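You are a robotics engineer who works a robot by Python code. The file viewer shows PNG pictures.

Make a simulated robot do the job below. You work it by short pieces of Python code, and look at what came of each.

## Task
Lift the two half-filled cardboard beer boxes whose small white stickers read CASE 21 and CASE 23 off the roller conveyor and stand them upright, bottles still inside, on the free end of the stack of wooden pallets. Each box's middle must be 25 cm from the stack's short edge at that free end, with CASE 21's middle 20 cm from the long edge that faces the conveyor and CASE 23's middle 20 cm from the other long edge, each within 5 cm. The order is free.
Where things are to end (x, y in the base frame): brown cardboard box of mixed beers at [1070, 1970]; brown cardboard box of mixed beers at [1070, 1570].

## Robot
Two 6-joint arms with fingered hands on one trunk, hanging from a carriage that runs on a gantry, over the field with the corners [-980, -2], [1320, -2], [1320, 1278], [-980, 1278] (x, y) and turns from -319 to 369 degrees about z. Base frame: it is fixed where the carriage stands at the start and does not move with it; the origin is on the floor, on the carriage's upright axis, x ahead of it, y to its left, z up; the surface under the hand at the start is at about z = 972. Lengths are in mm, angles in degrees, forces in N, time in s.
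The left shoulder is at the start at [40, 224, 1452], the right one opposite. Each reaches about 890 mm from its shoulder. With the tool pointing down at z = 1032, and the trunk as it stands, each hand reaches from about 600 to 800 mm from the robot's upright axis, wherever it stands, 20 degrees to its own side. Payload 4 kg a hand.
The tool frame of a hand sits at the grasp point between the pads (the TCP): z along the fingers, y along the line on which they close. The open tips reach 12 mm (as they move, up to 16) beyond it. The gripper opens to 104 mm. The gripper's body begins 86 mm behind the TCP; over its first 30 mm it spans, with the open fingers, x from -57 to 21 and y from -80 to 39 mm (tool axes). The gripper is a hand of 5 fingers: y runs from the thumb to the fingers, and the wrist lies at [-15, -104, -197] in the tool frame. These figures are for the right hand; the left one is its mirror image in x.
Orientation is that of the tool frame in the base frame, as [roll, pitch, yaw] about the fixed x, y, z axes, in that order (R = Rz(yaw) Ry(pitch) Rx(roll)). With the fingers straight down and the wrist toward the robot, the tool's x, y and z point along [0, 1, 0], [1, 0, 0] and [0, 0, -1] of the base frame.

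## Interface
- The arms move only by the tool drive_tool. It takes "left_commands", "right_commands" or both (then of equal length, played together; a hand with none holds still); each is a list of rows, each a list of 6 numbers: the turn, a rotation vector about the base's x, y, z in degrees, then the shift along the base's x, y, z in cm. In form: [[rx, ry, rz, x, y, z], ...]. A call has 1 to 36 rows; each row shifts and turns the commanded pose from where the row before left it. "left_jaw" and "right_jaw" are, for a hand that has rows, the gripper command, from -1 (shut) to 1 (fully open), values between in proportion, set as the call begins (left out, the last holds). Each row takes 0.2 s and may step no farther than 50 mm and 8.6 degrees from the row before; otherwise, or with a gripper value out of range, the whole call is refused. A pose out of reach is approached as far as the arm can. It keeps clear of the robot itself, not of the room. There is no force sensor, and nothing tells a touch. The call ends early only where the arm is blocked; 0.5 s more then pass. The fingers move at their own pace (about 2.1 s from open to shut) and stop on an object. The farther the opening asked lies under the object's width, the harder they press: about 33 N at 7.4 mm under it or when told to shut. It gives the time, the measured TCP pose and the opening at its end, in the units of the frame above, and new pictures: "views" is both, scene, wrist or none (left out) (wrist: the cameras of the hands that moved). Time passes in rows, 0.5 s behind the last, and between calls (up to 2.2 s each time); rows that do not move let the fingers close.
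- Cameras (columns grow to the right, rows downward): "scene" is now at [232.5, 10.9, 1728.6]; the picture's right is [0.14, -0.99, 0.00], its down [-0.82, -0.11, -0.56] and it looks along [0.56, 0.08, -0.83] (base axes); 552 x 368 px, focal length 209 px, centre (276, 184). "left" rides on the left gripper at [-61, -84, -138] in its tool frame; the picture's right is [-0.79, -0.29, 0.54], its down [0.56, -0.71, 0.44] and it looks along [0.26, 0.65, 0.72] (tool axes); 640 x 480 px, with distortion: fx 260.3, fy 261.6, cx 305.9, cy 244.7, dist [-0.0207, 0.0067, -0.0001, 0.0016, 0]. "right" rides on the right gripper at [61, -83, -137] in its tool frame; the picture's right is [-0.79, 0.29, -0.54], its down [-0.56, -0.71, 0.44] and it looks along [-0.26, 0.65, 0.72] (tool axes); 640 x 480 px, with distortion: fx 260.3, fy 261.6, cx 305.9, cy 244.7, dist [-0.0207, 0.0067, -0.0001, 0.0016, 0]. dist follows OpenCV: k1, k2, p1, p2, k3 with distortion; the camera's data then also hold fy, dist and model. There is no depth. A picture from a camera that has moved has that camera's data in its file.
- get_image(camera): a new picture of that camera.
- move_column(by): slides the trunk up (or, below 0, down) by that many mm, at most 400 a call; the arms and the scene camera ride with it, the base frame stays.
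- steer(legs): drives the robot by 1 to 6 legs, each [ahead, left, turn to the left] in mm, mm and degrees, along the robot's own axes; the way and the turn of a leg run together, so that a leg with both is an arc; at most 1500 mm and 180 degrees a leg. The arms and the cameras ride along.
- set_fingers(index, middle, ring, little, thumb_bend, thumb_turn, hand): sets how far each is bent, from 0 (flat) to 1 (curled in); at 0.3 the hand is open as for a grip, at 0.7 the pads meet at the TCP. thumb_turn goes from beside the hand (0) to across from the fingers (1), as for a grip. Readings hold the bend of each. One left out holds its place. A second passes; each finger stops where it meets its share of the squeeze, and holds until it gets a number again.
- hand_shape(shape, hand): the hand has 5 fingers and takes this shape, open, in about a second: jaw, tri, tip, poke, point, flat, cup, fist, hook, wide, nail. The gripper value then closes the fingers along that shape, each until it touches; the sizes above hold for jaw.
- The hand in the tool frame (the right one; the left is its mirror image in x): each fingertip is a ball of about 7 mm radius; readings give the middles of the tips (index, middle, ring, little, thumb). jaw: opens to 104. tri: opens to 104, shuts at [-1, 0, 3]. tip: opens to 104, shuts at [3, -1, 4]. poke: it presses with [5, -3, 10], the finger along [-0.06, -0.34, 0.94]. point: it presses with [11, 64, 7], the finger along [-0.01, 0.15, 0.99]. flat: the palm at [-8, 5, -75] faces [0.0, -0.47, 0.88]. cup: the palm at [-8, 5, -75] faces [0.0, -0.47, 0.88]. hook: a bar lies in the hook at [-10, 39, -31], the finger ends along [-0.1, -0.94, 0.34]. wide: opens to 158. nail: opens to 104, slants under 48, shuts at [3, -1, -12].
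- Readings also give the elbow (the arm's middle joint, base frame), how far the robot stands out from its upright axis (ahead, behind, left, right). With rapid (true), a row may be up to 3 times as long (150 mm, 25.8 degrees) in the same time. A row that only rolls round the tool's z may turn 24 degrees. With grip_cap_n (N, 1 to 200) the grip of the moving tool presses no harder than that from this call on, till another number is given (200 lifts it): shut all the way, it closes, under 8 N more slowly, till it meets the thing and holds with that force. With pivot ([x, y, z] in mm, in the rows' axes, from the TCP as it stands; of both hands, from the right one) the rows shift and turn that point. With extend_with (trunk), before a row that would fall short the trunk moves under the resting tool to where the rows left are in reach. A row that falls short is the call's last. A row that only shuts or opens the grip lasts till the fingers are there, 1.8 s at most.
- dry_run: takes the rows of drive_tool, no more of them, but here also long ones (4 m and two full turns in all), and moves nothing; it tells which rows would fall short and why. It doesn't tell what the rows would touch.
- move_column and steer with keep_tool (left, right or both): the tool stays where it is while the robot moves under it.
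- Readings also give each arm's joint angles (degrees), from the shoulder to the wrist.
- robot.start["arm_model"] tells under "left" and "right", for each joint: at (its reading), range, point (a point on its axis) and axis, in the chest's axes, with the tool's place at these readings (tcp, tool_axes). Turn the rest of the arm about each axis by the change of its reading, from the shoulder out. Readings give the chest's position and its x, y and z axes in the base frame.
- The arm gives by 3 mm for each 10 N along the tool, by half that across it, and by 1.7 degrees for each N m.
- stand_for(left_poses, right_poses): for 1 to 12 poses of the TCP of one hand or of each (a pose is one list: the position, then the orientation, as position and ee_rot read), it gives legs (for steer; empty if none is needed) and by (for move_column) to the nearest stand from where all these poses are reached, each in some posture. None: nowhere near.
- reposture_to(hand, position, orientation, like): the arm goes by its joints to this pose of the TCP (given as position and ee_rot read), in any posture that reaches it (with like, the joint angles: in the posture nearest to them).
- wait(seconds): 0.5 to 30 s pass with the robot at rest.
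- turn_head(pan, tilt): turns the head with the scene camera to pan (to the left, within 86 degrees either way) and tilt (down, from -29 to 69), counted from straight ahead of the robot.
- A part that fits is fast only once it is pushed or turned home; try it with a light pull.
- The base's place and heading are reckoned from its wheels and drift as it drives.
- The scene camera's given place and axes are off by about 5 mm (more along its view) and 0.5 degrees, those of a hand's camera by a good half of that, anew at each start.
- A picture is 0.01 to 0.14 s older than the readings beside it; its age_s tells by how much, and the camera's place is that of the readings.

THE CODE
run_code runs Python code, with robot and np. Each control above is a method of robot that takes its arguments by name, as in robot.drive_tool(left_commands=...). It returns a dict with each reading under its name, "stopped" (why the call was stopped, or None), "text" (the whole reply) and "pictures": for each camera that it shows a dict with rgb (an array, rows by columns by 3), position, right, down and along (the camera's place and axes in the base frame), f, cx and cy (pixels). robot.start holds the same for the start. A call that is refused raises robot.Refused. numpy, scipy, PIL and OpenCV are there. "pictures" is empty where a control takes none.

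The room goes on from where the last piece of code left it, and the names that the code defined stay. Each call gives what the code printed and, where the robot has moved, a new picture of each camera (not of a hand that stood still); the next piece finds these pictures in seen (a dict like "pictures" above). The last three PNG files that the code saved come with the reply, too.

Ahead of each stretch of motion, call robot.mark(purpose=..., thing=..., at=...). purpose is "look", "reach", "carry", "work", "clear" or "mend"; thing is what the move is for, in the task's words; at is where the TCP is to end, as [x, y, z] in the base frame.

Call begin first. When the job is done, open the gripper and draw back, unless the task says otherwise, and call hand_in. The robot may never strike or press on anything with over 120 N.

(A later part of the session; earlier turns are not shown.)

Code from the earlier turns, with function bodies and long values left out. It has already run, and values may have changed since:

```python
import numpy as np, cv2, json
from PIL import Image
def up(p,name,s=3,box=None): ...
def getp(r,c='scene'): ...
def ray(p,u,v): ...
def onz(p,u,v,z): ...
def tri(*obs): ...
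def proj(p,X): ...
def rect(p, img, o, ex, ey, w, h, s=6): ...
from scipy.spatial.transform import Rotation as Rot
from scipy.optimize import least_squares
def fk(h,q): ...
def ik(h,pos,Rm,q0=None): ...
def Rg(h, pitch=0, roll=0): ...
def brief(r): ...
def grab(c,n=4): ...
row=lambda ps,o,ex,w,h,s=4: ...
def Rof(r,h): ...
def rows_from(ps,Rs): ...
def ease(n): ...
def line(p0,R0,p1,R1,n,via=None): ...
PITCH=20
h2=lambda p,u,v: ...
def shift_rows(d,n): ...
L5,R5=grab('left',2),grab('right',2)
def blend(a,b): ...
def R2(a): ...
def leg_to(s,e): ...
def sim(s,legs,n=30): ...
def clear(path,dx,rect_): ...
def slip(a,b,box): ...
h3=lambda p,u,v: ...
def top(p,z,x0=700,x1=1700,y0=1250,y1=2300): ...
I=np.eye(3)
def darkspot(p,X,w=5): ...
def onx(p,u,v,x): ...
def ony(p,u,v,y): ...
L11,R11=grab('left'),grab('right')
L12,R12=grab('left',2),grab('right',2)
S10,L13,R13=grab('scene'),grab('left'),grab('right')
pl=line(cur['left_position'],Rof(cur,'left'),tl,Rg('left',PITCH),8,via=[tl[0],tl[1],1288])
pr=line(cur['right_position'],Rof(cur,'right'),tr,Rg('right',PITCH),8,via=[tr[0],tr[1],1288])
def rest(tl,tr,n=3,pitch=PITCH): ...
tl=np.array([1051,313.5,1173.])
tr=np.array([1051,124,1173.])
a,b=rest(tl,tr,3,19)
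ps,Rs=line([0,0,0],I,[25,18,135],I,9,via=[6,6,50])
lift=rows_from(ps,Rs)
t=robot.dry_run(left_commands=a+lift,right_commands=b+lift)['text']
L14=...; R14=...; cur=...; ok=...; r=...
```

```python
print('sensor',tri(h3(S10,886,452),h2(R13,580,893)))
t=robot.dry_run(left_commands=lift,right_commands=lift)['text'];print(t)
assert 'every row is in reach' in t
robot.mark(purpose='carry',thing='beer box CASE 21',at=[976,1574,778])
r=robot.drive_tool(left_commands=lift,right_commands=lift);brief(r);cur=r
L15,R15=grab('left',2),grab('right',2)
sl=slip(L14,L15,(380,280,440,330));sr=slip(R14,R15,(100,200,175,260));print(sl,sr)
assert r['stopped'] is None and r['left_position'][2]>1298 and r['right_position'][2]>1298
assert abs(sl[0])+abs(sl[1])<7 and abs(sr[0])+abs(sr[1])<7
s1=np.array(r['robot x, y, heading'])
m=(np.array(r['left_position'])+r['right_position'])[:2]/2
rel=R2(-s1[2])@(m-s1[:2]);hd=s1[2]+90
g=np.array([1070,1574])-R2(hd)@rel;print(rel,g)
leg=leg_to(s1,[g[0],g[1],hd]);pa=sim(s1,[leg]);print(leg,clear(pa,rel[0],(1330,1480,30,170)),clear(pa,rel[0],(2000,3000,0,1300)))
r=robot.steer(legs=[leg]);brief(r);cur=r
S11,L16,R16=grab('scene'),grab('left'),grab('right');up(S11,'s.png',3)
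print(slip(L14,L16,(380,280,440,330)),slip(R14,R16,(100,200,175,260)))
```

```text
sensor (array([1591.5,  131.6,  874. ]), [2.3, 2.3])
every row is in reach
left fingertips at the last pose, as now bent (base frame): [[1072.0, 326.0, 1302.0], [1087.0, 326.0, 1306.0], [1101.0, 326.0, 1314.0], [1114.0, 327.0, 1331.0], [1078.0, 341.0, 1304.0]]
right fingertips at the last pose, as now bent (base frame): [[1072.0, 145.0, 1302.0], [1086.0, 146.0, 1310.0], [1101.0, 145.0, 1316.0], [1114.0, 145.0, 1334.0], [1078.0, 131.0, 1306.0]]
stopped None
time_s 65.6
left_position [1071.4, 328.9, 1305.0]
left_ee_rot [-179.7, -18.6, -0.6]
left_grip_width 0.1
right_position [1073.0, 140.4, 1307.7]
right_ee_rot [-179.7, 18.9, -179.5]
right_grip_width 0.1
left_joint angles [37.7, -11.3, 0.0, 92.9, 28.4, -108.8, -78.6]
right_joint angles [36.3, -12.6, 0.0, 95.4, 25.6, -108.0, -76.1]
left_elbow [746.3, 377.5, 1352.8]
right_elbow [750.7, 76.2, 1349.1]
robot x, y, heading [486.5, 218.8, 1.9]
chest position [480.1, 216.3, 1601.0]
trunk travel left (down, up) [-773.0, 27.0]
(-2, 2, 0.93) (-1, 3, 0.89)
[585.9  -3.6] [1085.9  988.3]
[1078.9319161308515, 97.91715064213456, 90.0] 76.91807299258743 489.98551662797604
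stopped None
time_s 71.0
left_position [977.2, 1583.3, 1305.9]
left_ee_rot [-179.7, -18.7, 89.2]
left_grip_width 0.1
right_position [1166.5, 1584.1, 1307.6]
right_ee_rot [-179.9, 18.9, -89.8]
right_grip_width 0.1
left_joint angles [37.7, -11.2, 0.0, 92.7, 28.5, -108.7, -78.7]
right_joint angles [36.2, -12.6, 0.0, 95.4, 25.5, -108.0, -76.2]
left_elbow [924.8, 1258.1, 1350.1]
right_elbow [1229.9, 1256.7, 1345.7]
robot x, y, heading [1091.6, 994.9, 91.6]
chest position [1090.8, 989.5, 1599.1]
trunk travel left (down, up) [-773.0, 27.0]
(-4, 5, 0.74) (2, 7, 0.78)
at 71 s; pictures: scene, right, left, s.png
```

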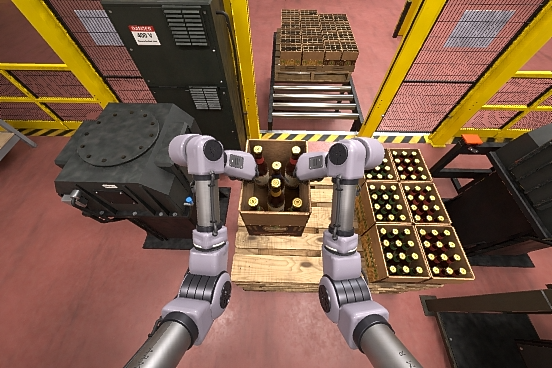

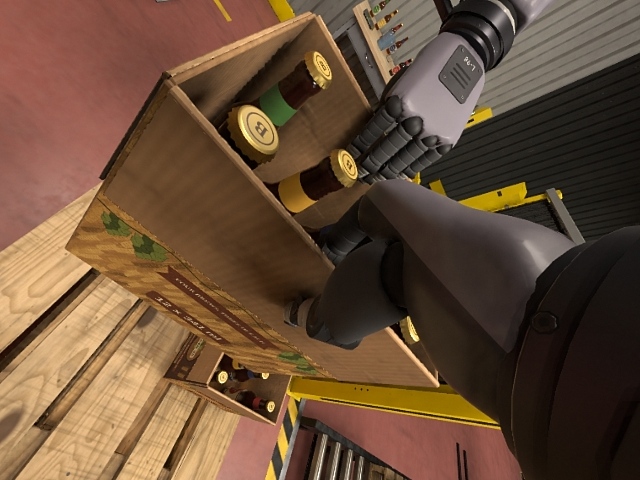

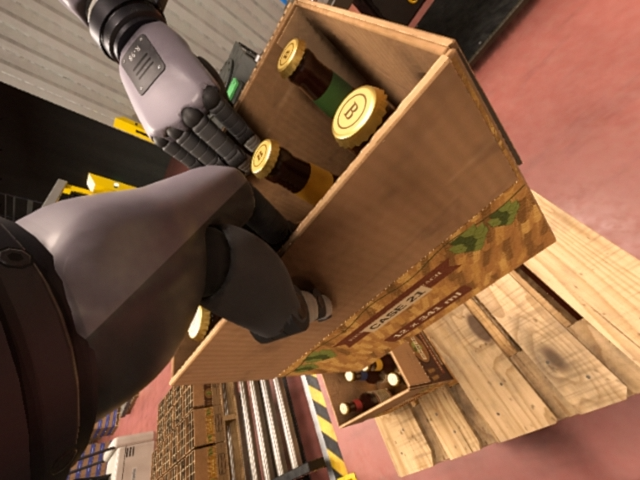

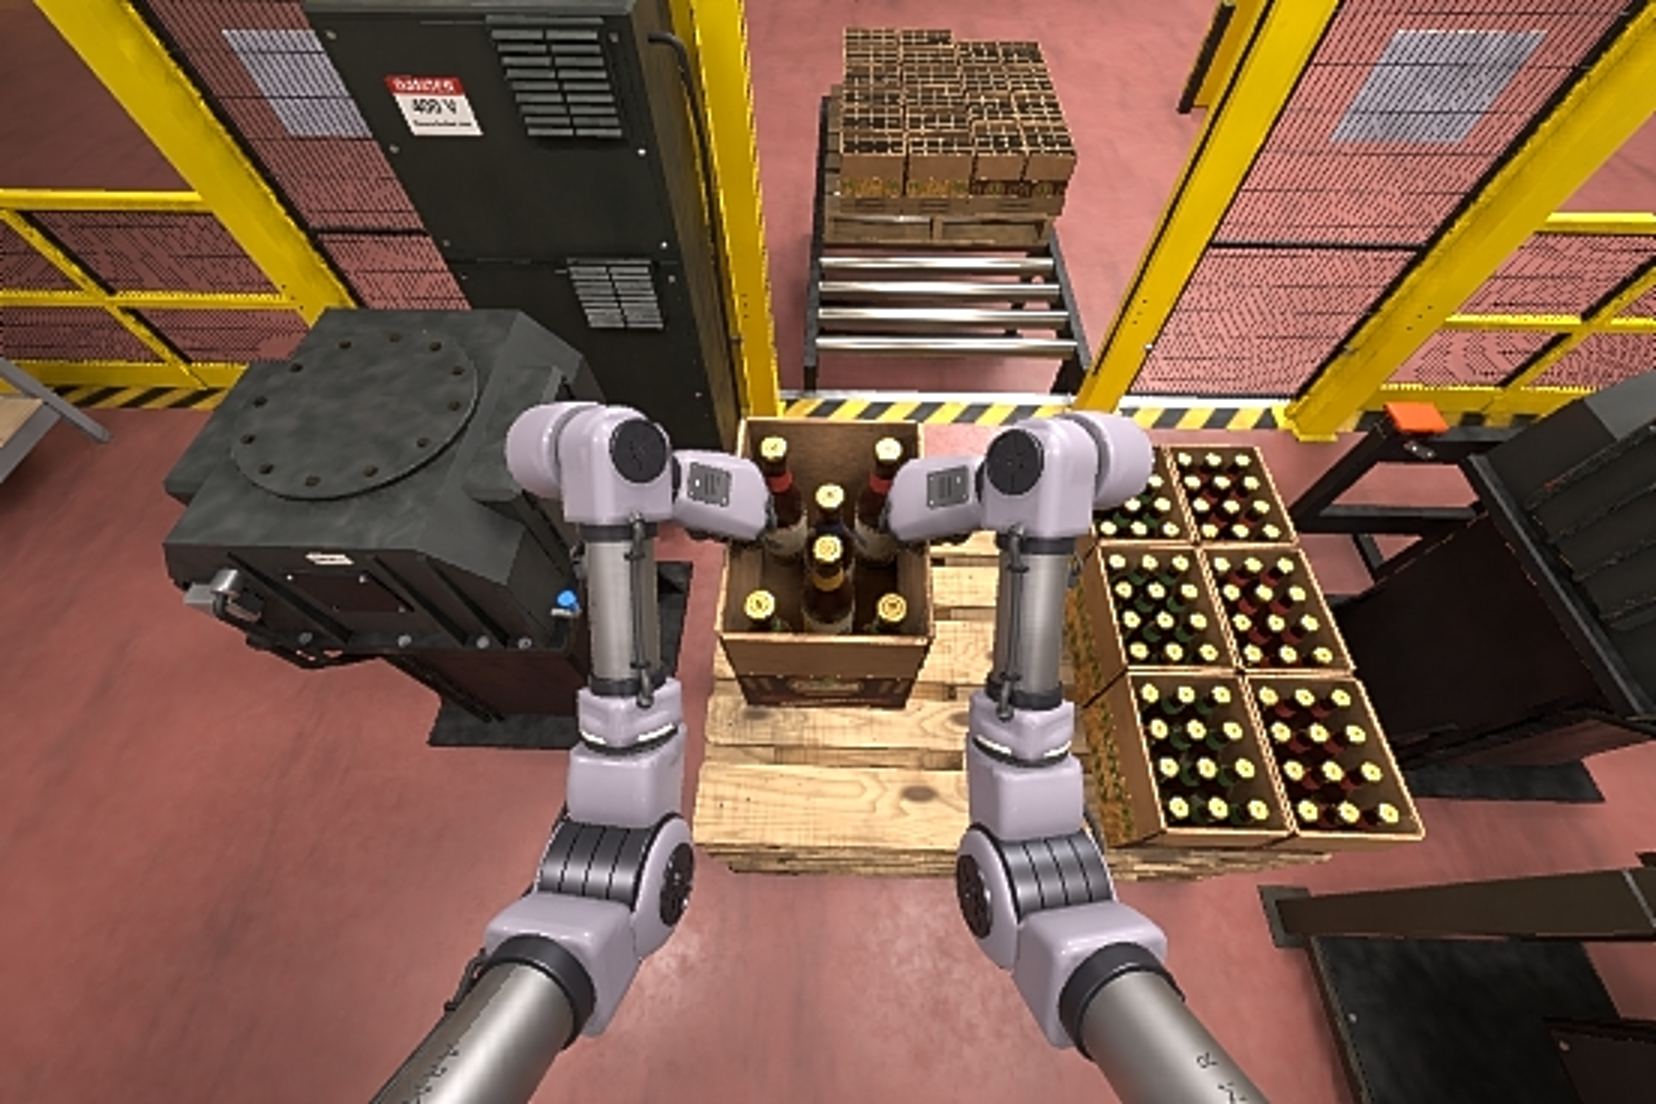

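```python
print('pallet',[onz(*h3(S11,u,v),577) for u,v in [(694,842),(955,848),(712,690)]])
# pose change of the box in each hand camera, from box corners (camera rides with the hand)
Image.fromarray(np.vstack([np.hstack([L14['rgb'],R14['rgb']]),np.hstack([L16['rgb'],R16['rgb']])])).save('a.png')
def pose_change(pa,pb,poly,xplane):
    m=np.zeros((480,640),np.uint8);cv2.fillPoly(m,[np.array(poly)],255)
    cl=cv2.createCLAHE(3,(8,8));g=lambda p:cl.apply(cv2.cvtColor(p['rgb'],cv2.COLOR_RGB2GRAY))
    f=cv2.goodFeaturesToTrack(g(pa),80,0.02,5,mask=m)
    f2,st,er=cv2.calcOpticalFlowPyrLK(g(pa),g(pb),f,None,winSize=(21,21),maxLevel=2)
    f=f[st[:,0]==1,0];f2=f2[st[:,0]==1,0]
    X=np.array([ony(pa,u,v,xplane) for u,v in f])
    return X,f2
XL,uL=pose_change(L14,L16,[(305,362),(360,325),(520,185),(550,232),(380,355),(310,370)],311)
XR,uR=pose_change(R14,R16,[(72,235),(100,195),(315,365),(290,370),(240,358)],123)
c0=np.array([1050.4,218.4,1172.4]);c1=(np.array(cur['left_position'])+cur['right_position'])/2
XL=np.vstack([XL,ony(L14,438,28,311),ony(L14,176,385,315),ony(L14,566,230,311)]);uL=np.vstack([uL,[454,41],[170,384],[555,241]])
XR=np.vstack([XR,ony(R14,181,59,123),ony(R14,434,387,119),ony(R14,57,238,123)]);uR=np.vstack([uR,[166,72],[439,386],[66,248]])
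def res(x):
    Rr=Rot.from_rotvec(x[:3],degrees=True).as_matrix()@Rot.from_euler('z',90,degrees=True).as_matrix()
    T=lambda X:(X-c0)@Rr.T+c1+x[3:]
    return np.r_[(proj(L16,T(XL))-uL).ravel(),(proj(R16,T(XR))-uR).ravel()]
s=least_squares(res,np.zeros(6),loss='soft_l1');print(s.x,np.median(abs(s.fun)),len(XL),len(XR))
```

```text
pallet [array([ 822.7, 1375.2,  577. ]), array([1316. , 1379.8,  577. ]), array([ 818.3, 1673.6,  577. ])]
[ 2.3  0.5 -0.4 -1.5 -0.7 -1.7] 0.6239448060519805 83 83
at 71 s; pictures: a.png
```

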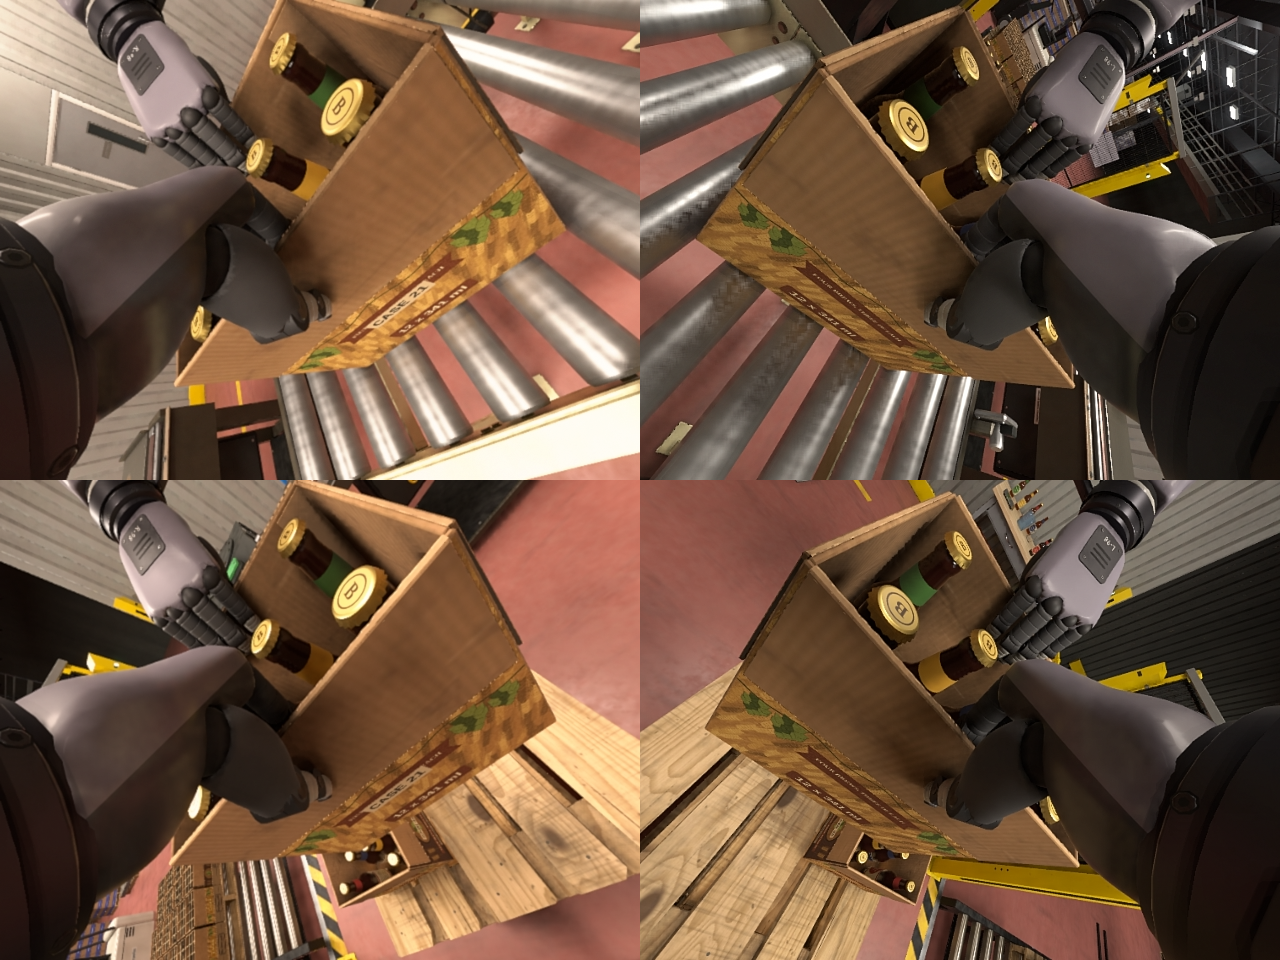

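```python
r=robot.move_column(by=-400);brief(r);cur=r
assert r['stopped'] is None
L17,R17=grab('left',2),grab('right',2)
sl=slip(L16,L17,(376,285,436,335));sr=slip(R16,R17,(102,207,177,267));print(sl,sr)
assert abs(sl[0])+abs(sl[1])<7 and abs(sr[0])+abs(sr[1])<7
m=(np.array(r['left_position'])+r['right_position'])/2
d=np.array([1071.5,1576,793])-m;print(d)
ps,Rs=line([0,0,0],I,d,Rot.from_rotvec([-2.3,0,0],degrees=True).as_matrix(),6)
rows=rows_from(ps,Rs)+[[0,0,0,0,0,z] for z in (-.5,-.4,-.3,-.2,-.15)]
t=robot.dry_run(left_commands=rows,right_commands=rows)['text'];print(t)
assert 'every row is in reach' in t
r=robot.drive_tool(left_commands=rows,right_commands=rows);brief(r);cur=r
L18,R18=grab('left',2),grab('right',2)
print(slip(L17,L18,(376,285,436,335)),slip(R17,R18,(102,207,177,267)))
print(r['left_fingertips'],r['right_fingertips'])
```

```text
stopped None
time_s 76.5
left_position [977.8, 1580.5, 904.7]
left_ee_rot [-179.5, -18.6, 89.3]
left_grip_width 0.1
right_position [1168.6, 1581.4, 908.8]
right_ee_rot [-179.5, 18.7, -89.5]
right_grip_width 0.1
left_joint angles [37.6, -11.4, 0.0, 92.6, 27.9, -108.5, -78.8]
right_joint angles [36.1, -12.6, 0.0, 95.2, 25.4, -108.0, -76.5]
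left_elbow [925.7, 1255.7, 953.2]
right_elbow [1229.7, 1256.0, 950.0]
robot x, y, heading [1091.7, 994.5, 91.5]
chest position [1090.3, 988.4, 1202.2]
trunk travel left (down, up) [-373.0, 427.0]
(0, -1, 0.93) (-1, -2, 0.94)
[  -1.7   -5.  -113.8]
every row is in reach
left fingertips at the last pose, as now bent (base frame): [[981.0, 1575.0, 772.0], [981.0, 1591.0, 775.0], [981.0, 1605.0, 784.0], [980.0, 1619.0, 800.0], [966.0, 1582.0, 775.0]]
right fingertips at the last pose, as now bent (base frame): [[1162.0, 1575.0, 774.0], [1161.0, 1590.0, 779.0], [1161.0, 1605.0, 786.0], [1162.0, 1619.0, 803.0], [1176.0, 1581.0, 776.0]]
stopped None
time_s 79.0
left_position [977.3, 1574.1, 776.2]
left_ee_rot [-179.9, -16.3, 89.2]
left_grip_width 0.1
right_position [1165.9, 1576.1, 778.1]
right_ee_rot [-179.8, 16.6, -89.5]
right_grip_width 0.1
left_joint angles [30.5, -9.3, 0.0, 80.1, 28.6, -93.8, -88.0]
right_joint angles [28.8, -10.9, 0.0, 82.8, 25.7, -92.5, -85.1]
left_elbow [918.6, 1226.5, 926.1]
right_elbow [1239.3, 1224.7, 920.2]
robot x, y, heading [1091.7, 994.5, 91.5]
chest position [1090.1, 988.4, 1202.1]
trunk travel left (down, up) [-373.0, 427.0]
(0, 2, 0.82) (0, 2, 0.94)
[[-6.5, 4.4, 4.3], [10.0, 4.8, 4.8], [26.2, 4.8, 1.7], [44.2, 4.2, -10.8], [0.9, -10.5, 3.0]] [[5.5, 4.4, 3.8], [-9.9, 5.7, 2.9], [-26.9, 4.5, 1.4], [-44.4, 4.5, -10.5], [-1.0, -10.0, 3.5]]
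at 79 s; pictures: scene, right, left
```

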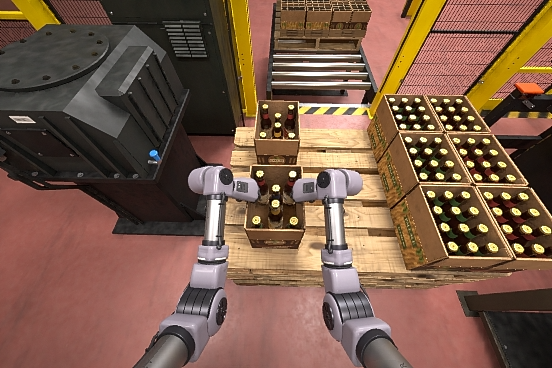

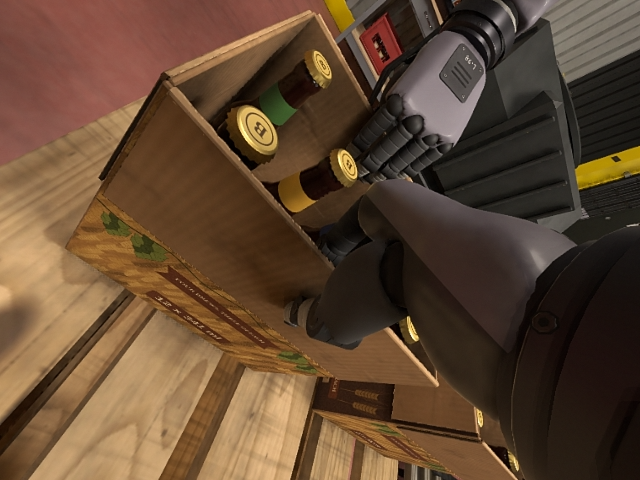

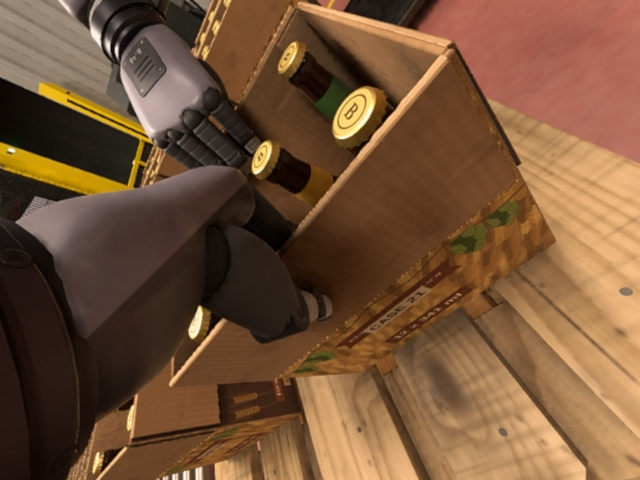

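```python
def track(pa,pb,poly,fn):
    m=np.zeros((480,640),np.uint8);cv2.fillPoly(m,[np.array(poly)],255)
    cl=cv2.createCLAHE(3,(8,8));g=lambda p:cl.apply(cv2.cvtColor(p['rgb'],cv2.COLOR_RGB2GRAY))
    f=cv2.goodFeaturesToTrack(g(pa),120,0.02,5,mask=m)
    f2,st,er=cv2.calcOpticalFlowPyrLK(g(pa),g(pb),f,None,winSize=(21,21),maxLevel=2)
    f=f[st[:,0]==1,0];f2=f2[st[:,0]==1,0]
    return np.array([fn(pa,u,v) for u,v in f]),f2
def fit(pairs,c):
    def res(x):
        Rr=Rot.from_rotvec(x[:3],degrees=True).as_matrix()
        return np.concatenate([(proj(p,(X-c)@Rr.T+c+x[3:])-u).ravel() for p,X,u in pairs])
    s=least_squares(res,np.zeros(6),loss='soft_l1',f_scale=.5);return s.x,round(np.median(abs(s.fun)),2)
c=np.array([1070,1970,650.])
bl=track(L11,L12,[(305,362),(360,325),(520,190),(550,232),(380,355),(310,370)],lambda p,u,v:onx(p,u,v,976))
br=track(R11,R12,[(72,240),(100,205),(315,365),(290,370),(240,358)],lambda p,u,v:onx(p,u,v,1164))
dl=track(L11,L12,[(400,380),(560,280),(630,330),(630,470),(400,470)],lambda p,u,v:onz(p,u,v,577))
dr=track(R11,R12,[(10,380),(90,300),(230,390),(220,470),(10,470)],lambda p,u,v:onz(p,u,v,577))
print('box',fit([(L12,*bl),(R12,*br)],c));print('deck',fit([(L12,*dl),(R12,*dr)],c))
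S12=grab('scene');up(S12,'s.png',6,(190,80,400,300))
```

```text
box (array([ 1.1, -0.3, -0.1,  1.1,  5.2, -5. ]), np.float64(0.26))
deck (array([ 0.1, -0.9, -0.2, -0. ,  2.1, -0.8]), np.float64(0.35))
at 79 s; pictures: s.png
```

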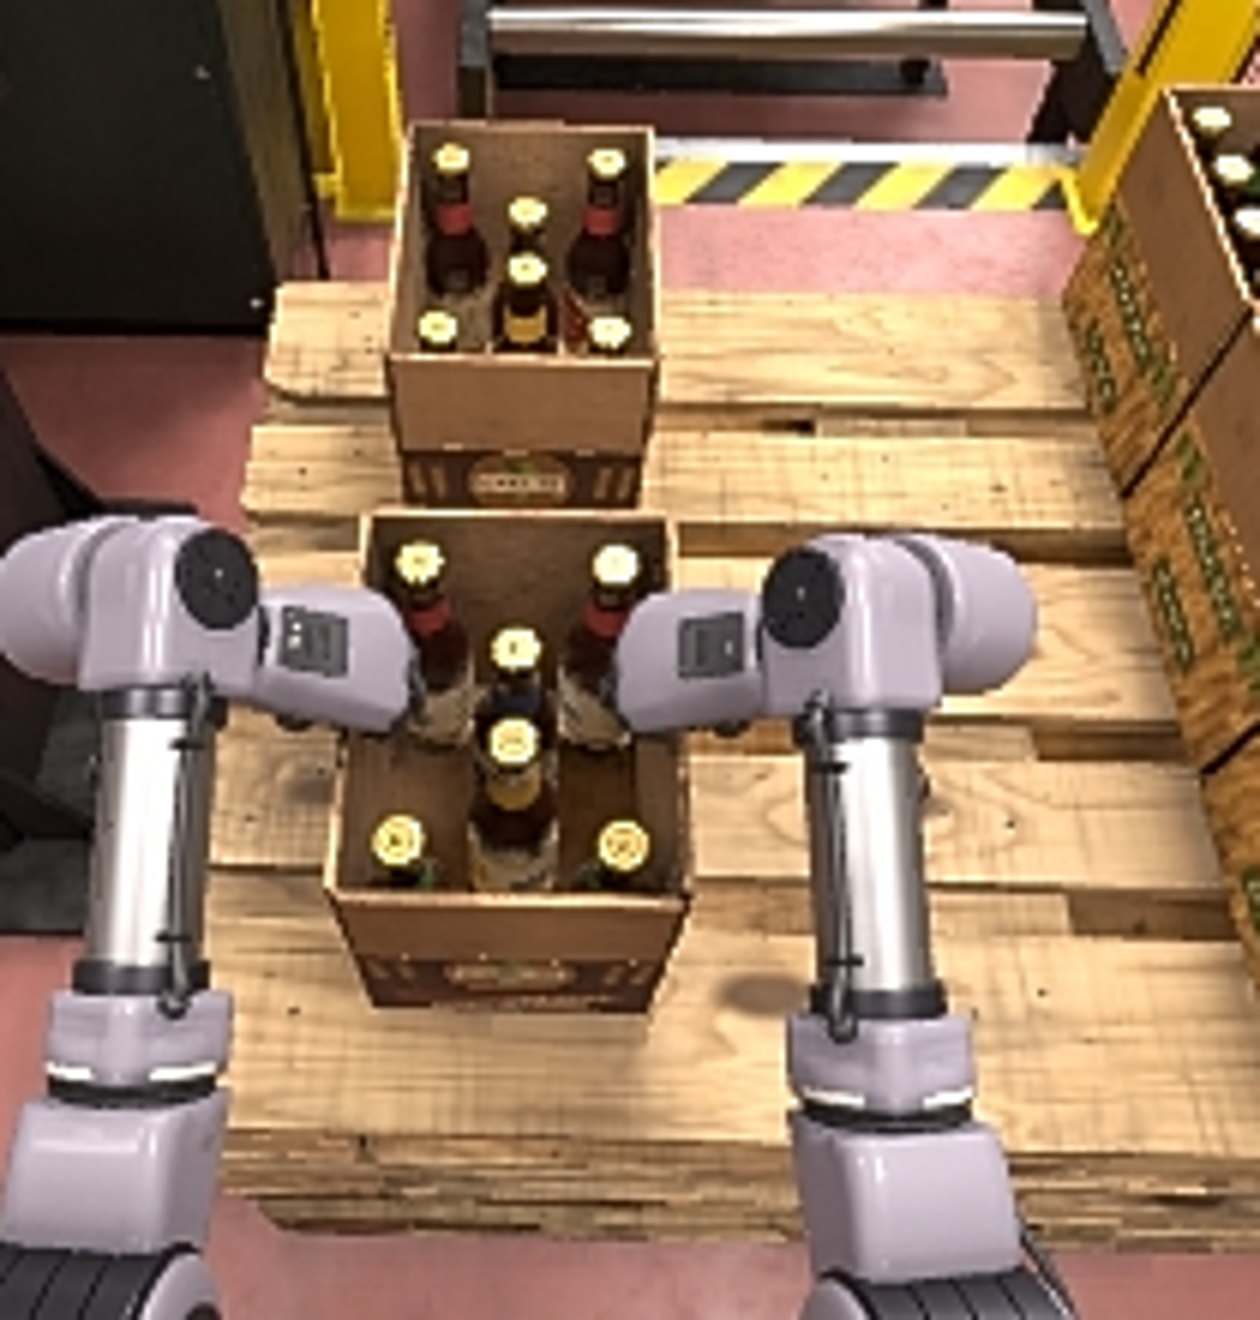

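```python
rows=[[0,0,0,0,0,-.25],[0,0,0,0,0,-.2]]
r=robot.drive_tool(left_commands=rows,right_commands=rows);print(r['stopped'],r['left_position'],r['right_position'],r['chest position'])
robot.mark(purpose='clear',thing='beer box CASE 21',at=[900,1500,940])
r=robot.drive_tool(left_commands=[[0]*6],right_commands=[[0]*6],left_jaw=0.0,right_jaw=0.0)
print(r['stopped'],r['left_grip_width'],r['right_grip_width'])
assert r['left_grip_width']>45 and r['right_grip_width']>45
pl=line([0,0,0],I,[-80,-50,160],I,10,via=[0,0,160]);pr=line([0,0,0],I,[80,-50,160],I,10,via=[0,0,160])
print(np.array(pl[0]).round())
a,b=rows_from(*pl),rows_from(*pr)
t=robot.dry_run(left_commands=a,right_commands=b)['text'];print(t)
cur=r
```

```text
None [976.4, 1575.1, 772.2] [1166.1, 1577.4, 772.9] [1090.1, 988.5, 1202.1]
None 51.1 51.1
[[  0.   0.   0.]
 [ -0.  -0.  19.]
 [ -2.  -1.  44.]
 [ -5.  -3.  71.]
 [-11.  -7.  97.]
 [-20. -12. 120.]
 [-31. -20. 138.]
 [-45. -28. 150.]
 [-58. -36. 157.]
 [-70. -44. 159.]
 [-80. -50. 160.]]
left hand would fall short: row 8, 10 (row 8: joint 5 at its end (1 is at the shoulder); short by 18.0 mm and 0.0 degrees; another posture of the arm reaches the last pose; with extend_with the robot looks for a place from which the rows are in reach)
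right hand would fall short: row 8, 9 (row 8: joint 5 at its end (1 is at the shoulder); short by 18.0 mm and 0.0 degrees; another posture of the arm reaches the last pose; with extend_with the robot looks for a place from which the rows are in reach)
left fingertips at the last pose, as now bent (base frame): [[929.0, 1521.0, 927.0], [929.0, 1540.0, 932.0], [929.0, 1557.0, 941.0], [931.0, 1574.0, 958.0], [862.0, 1531.0, 930.0]]
right fingertips at the last pose, as now bent (base frame): [[1214.0, 1523.0, 928.0], [1213.0, 1540.0, 934.0], [1213.0, 1558.0, 943.0], [1213.0, 1574.0, 960.0], [1280.0, 1531.0, 932.0]]
at 82 s; pictures: scene, right, left
```

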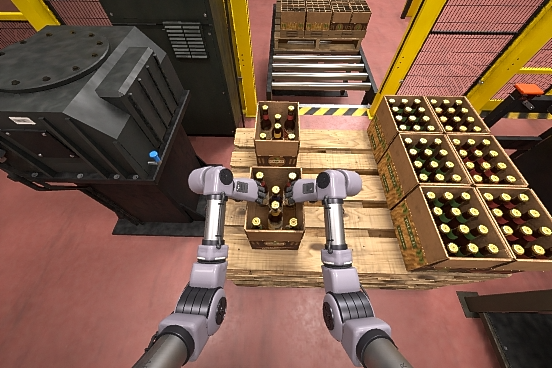

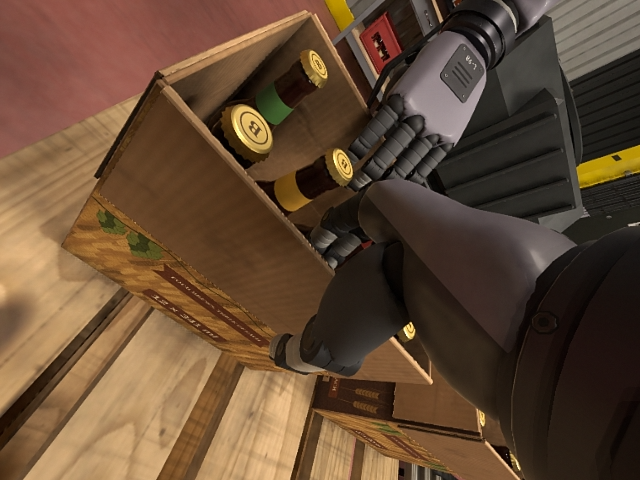

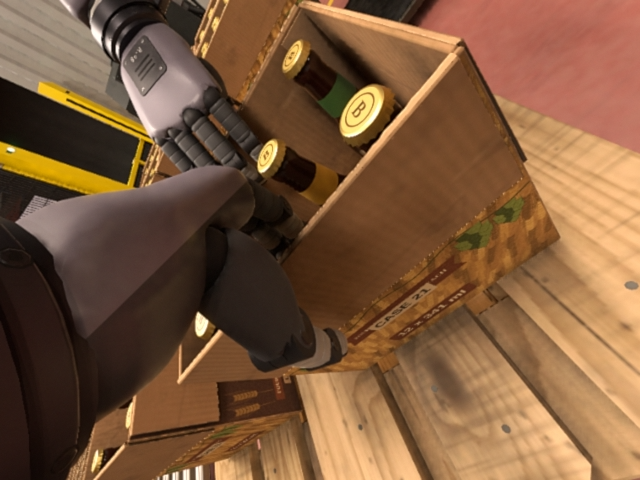

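```python
robot.mark(purpose='clear',thing='beer box CASE 21',at=[976,1575,1022])
r=robot.move_column(by=250);brief(r);cur=r
S13,L19,R19=grab('scene'),grab('left'),grab('right')
up(S13,'s.png',6,(190,100,400,320))
def top2(p,z):
    im=top(p,z)
    for y in (1570,1970): cv2.drawMarker(im,(1070-700,2300-y),(0,255,0),cv2.MARKER_CROSS,40,2)
    return im
Image.fromarray(np.hstack([top2(S13,574),top2(S13,820)])).save('a.png')
```

```text
stopped None
time_s 86.1
left_position [976.4, 1578.9, 1022.2]
left_ee_rot [-179.9, -16.3, 89.2]
left_grip_width 51.1
right_position [1165.8, 1579.8, 1024.2]
right_ee_rot [-179.8, 16.6, -89.6]
right_grip_width 51.1
left_joint angles [30.8, -9.2, 0.0, 79.6, 28.8, -93.7, -88.1]
right_joint angles [28.9, -10.9, 0.0, 82.4, 25.7, -92.3, -85.1]
left_elbow [915.9, 1227.1, 1171.6]
right_elbow [1241.6, 1223.3, 1167.6]
robot x, y, heading [1091.7, 994.5, 91.5]
chest position [1089.6, 992.4, 1448.8]
trunk travel left (down, up) [-623.0, 177.0]
at 86 s; pictures: scene, right, left, s.png, a.png
```

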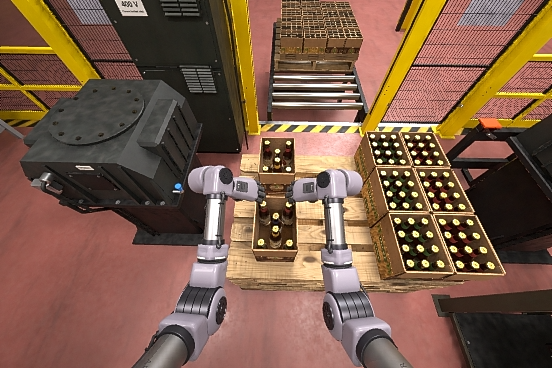

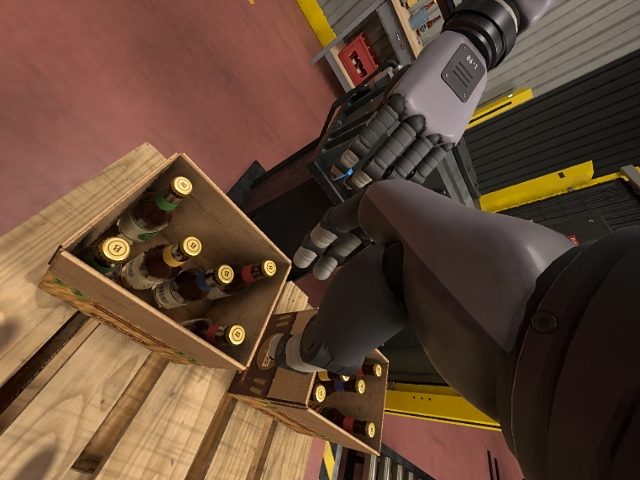

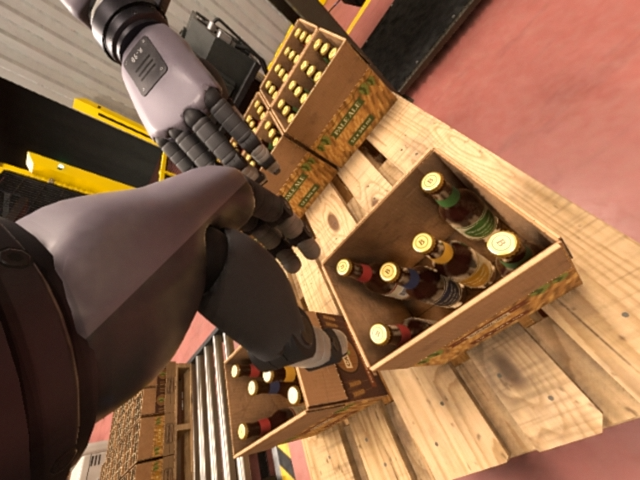

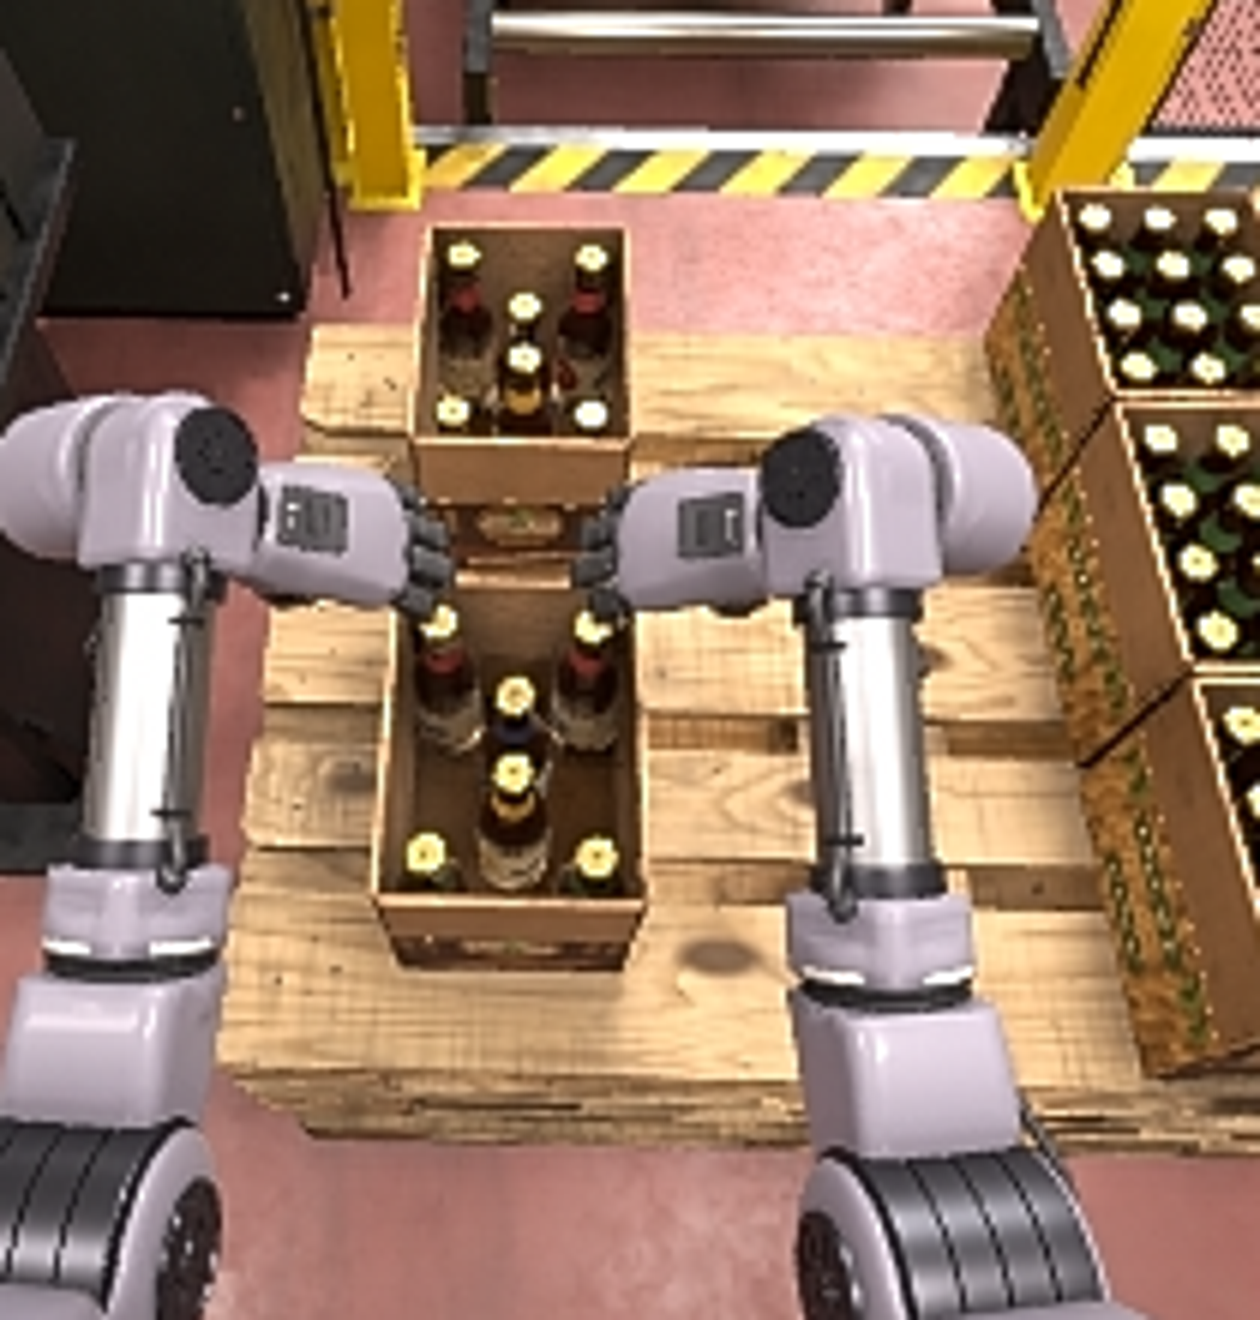

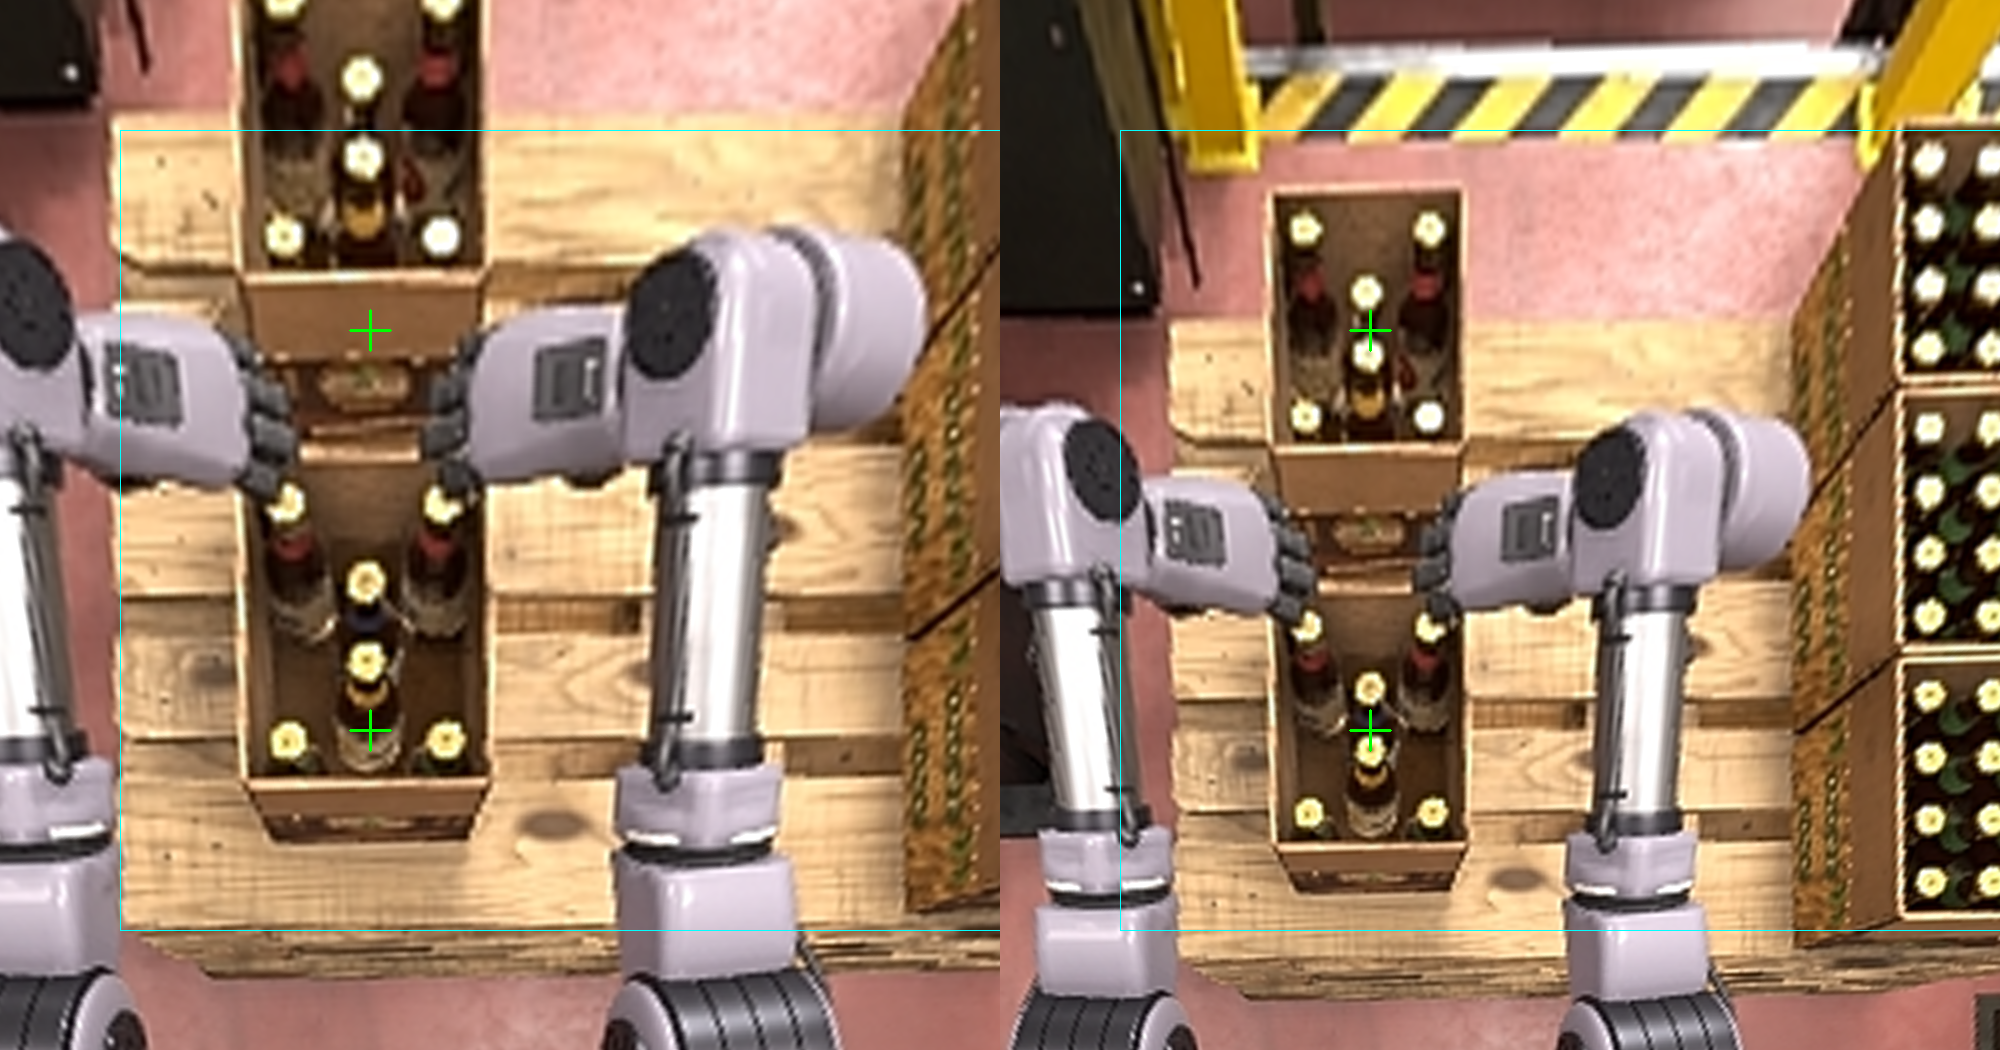

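Request:
hand_in()

```text
Handed in.
```

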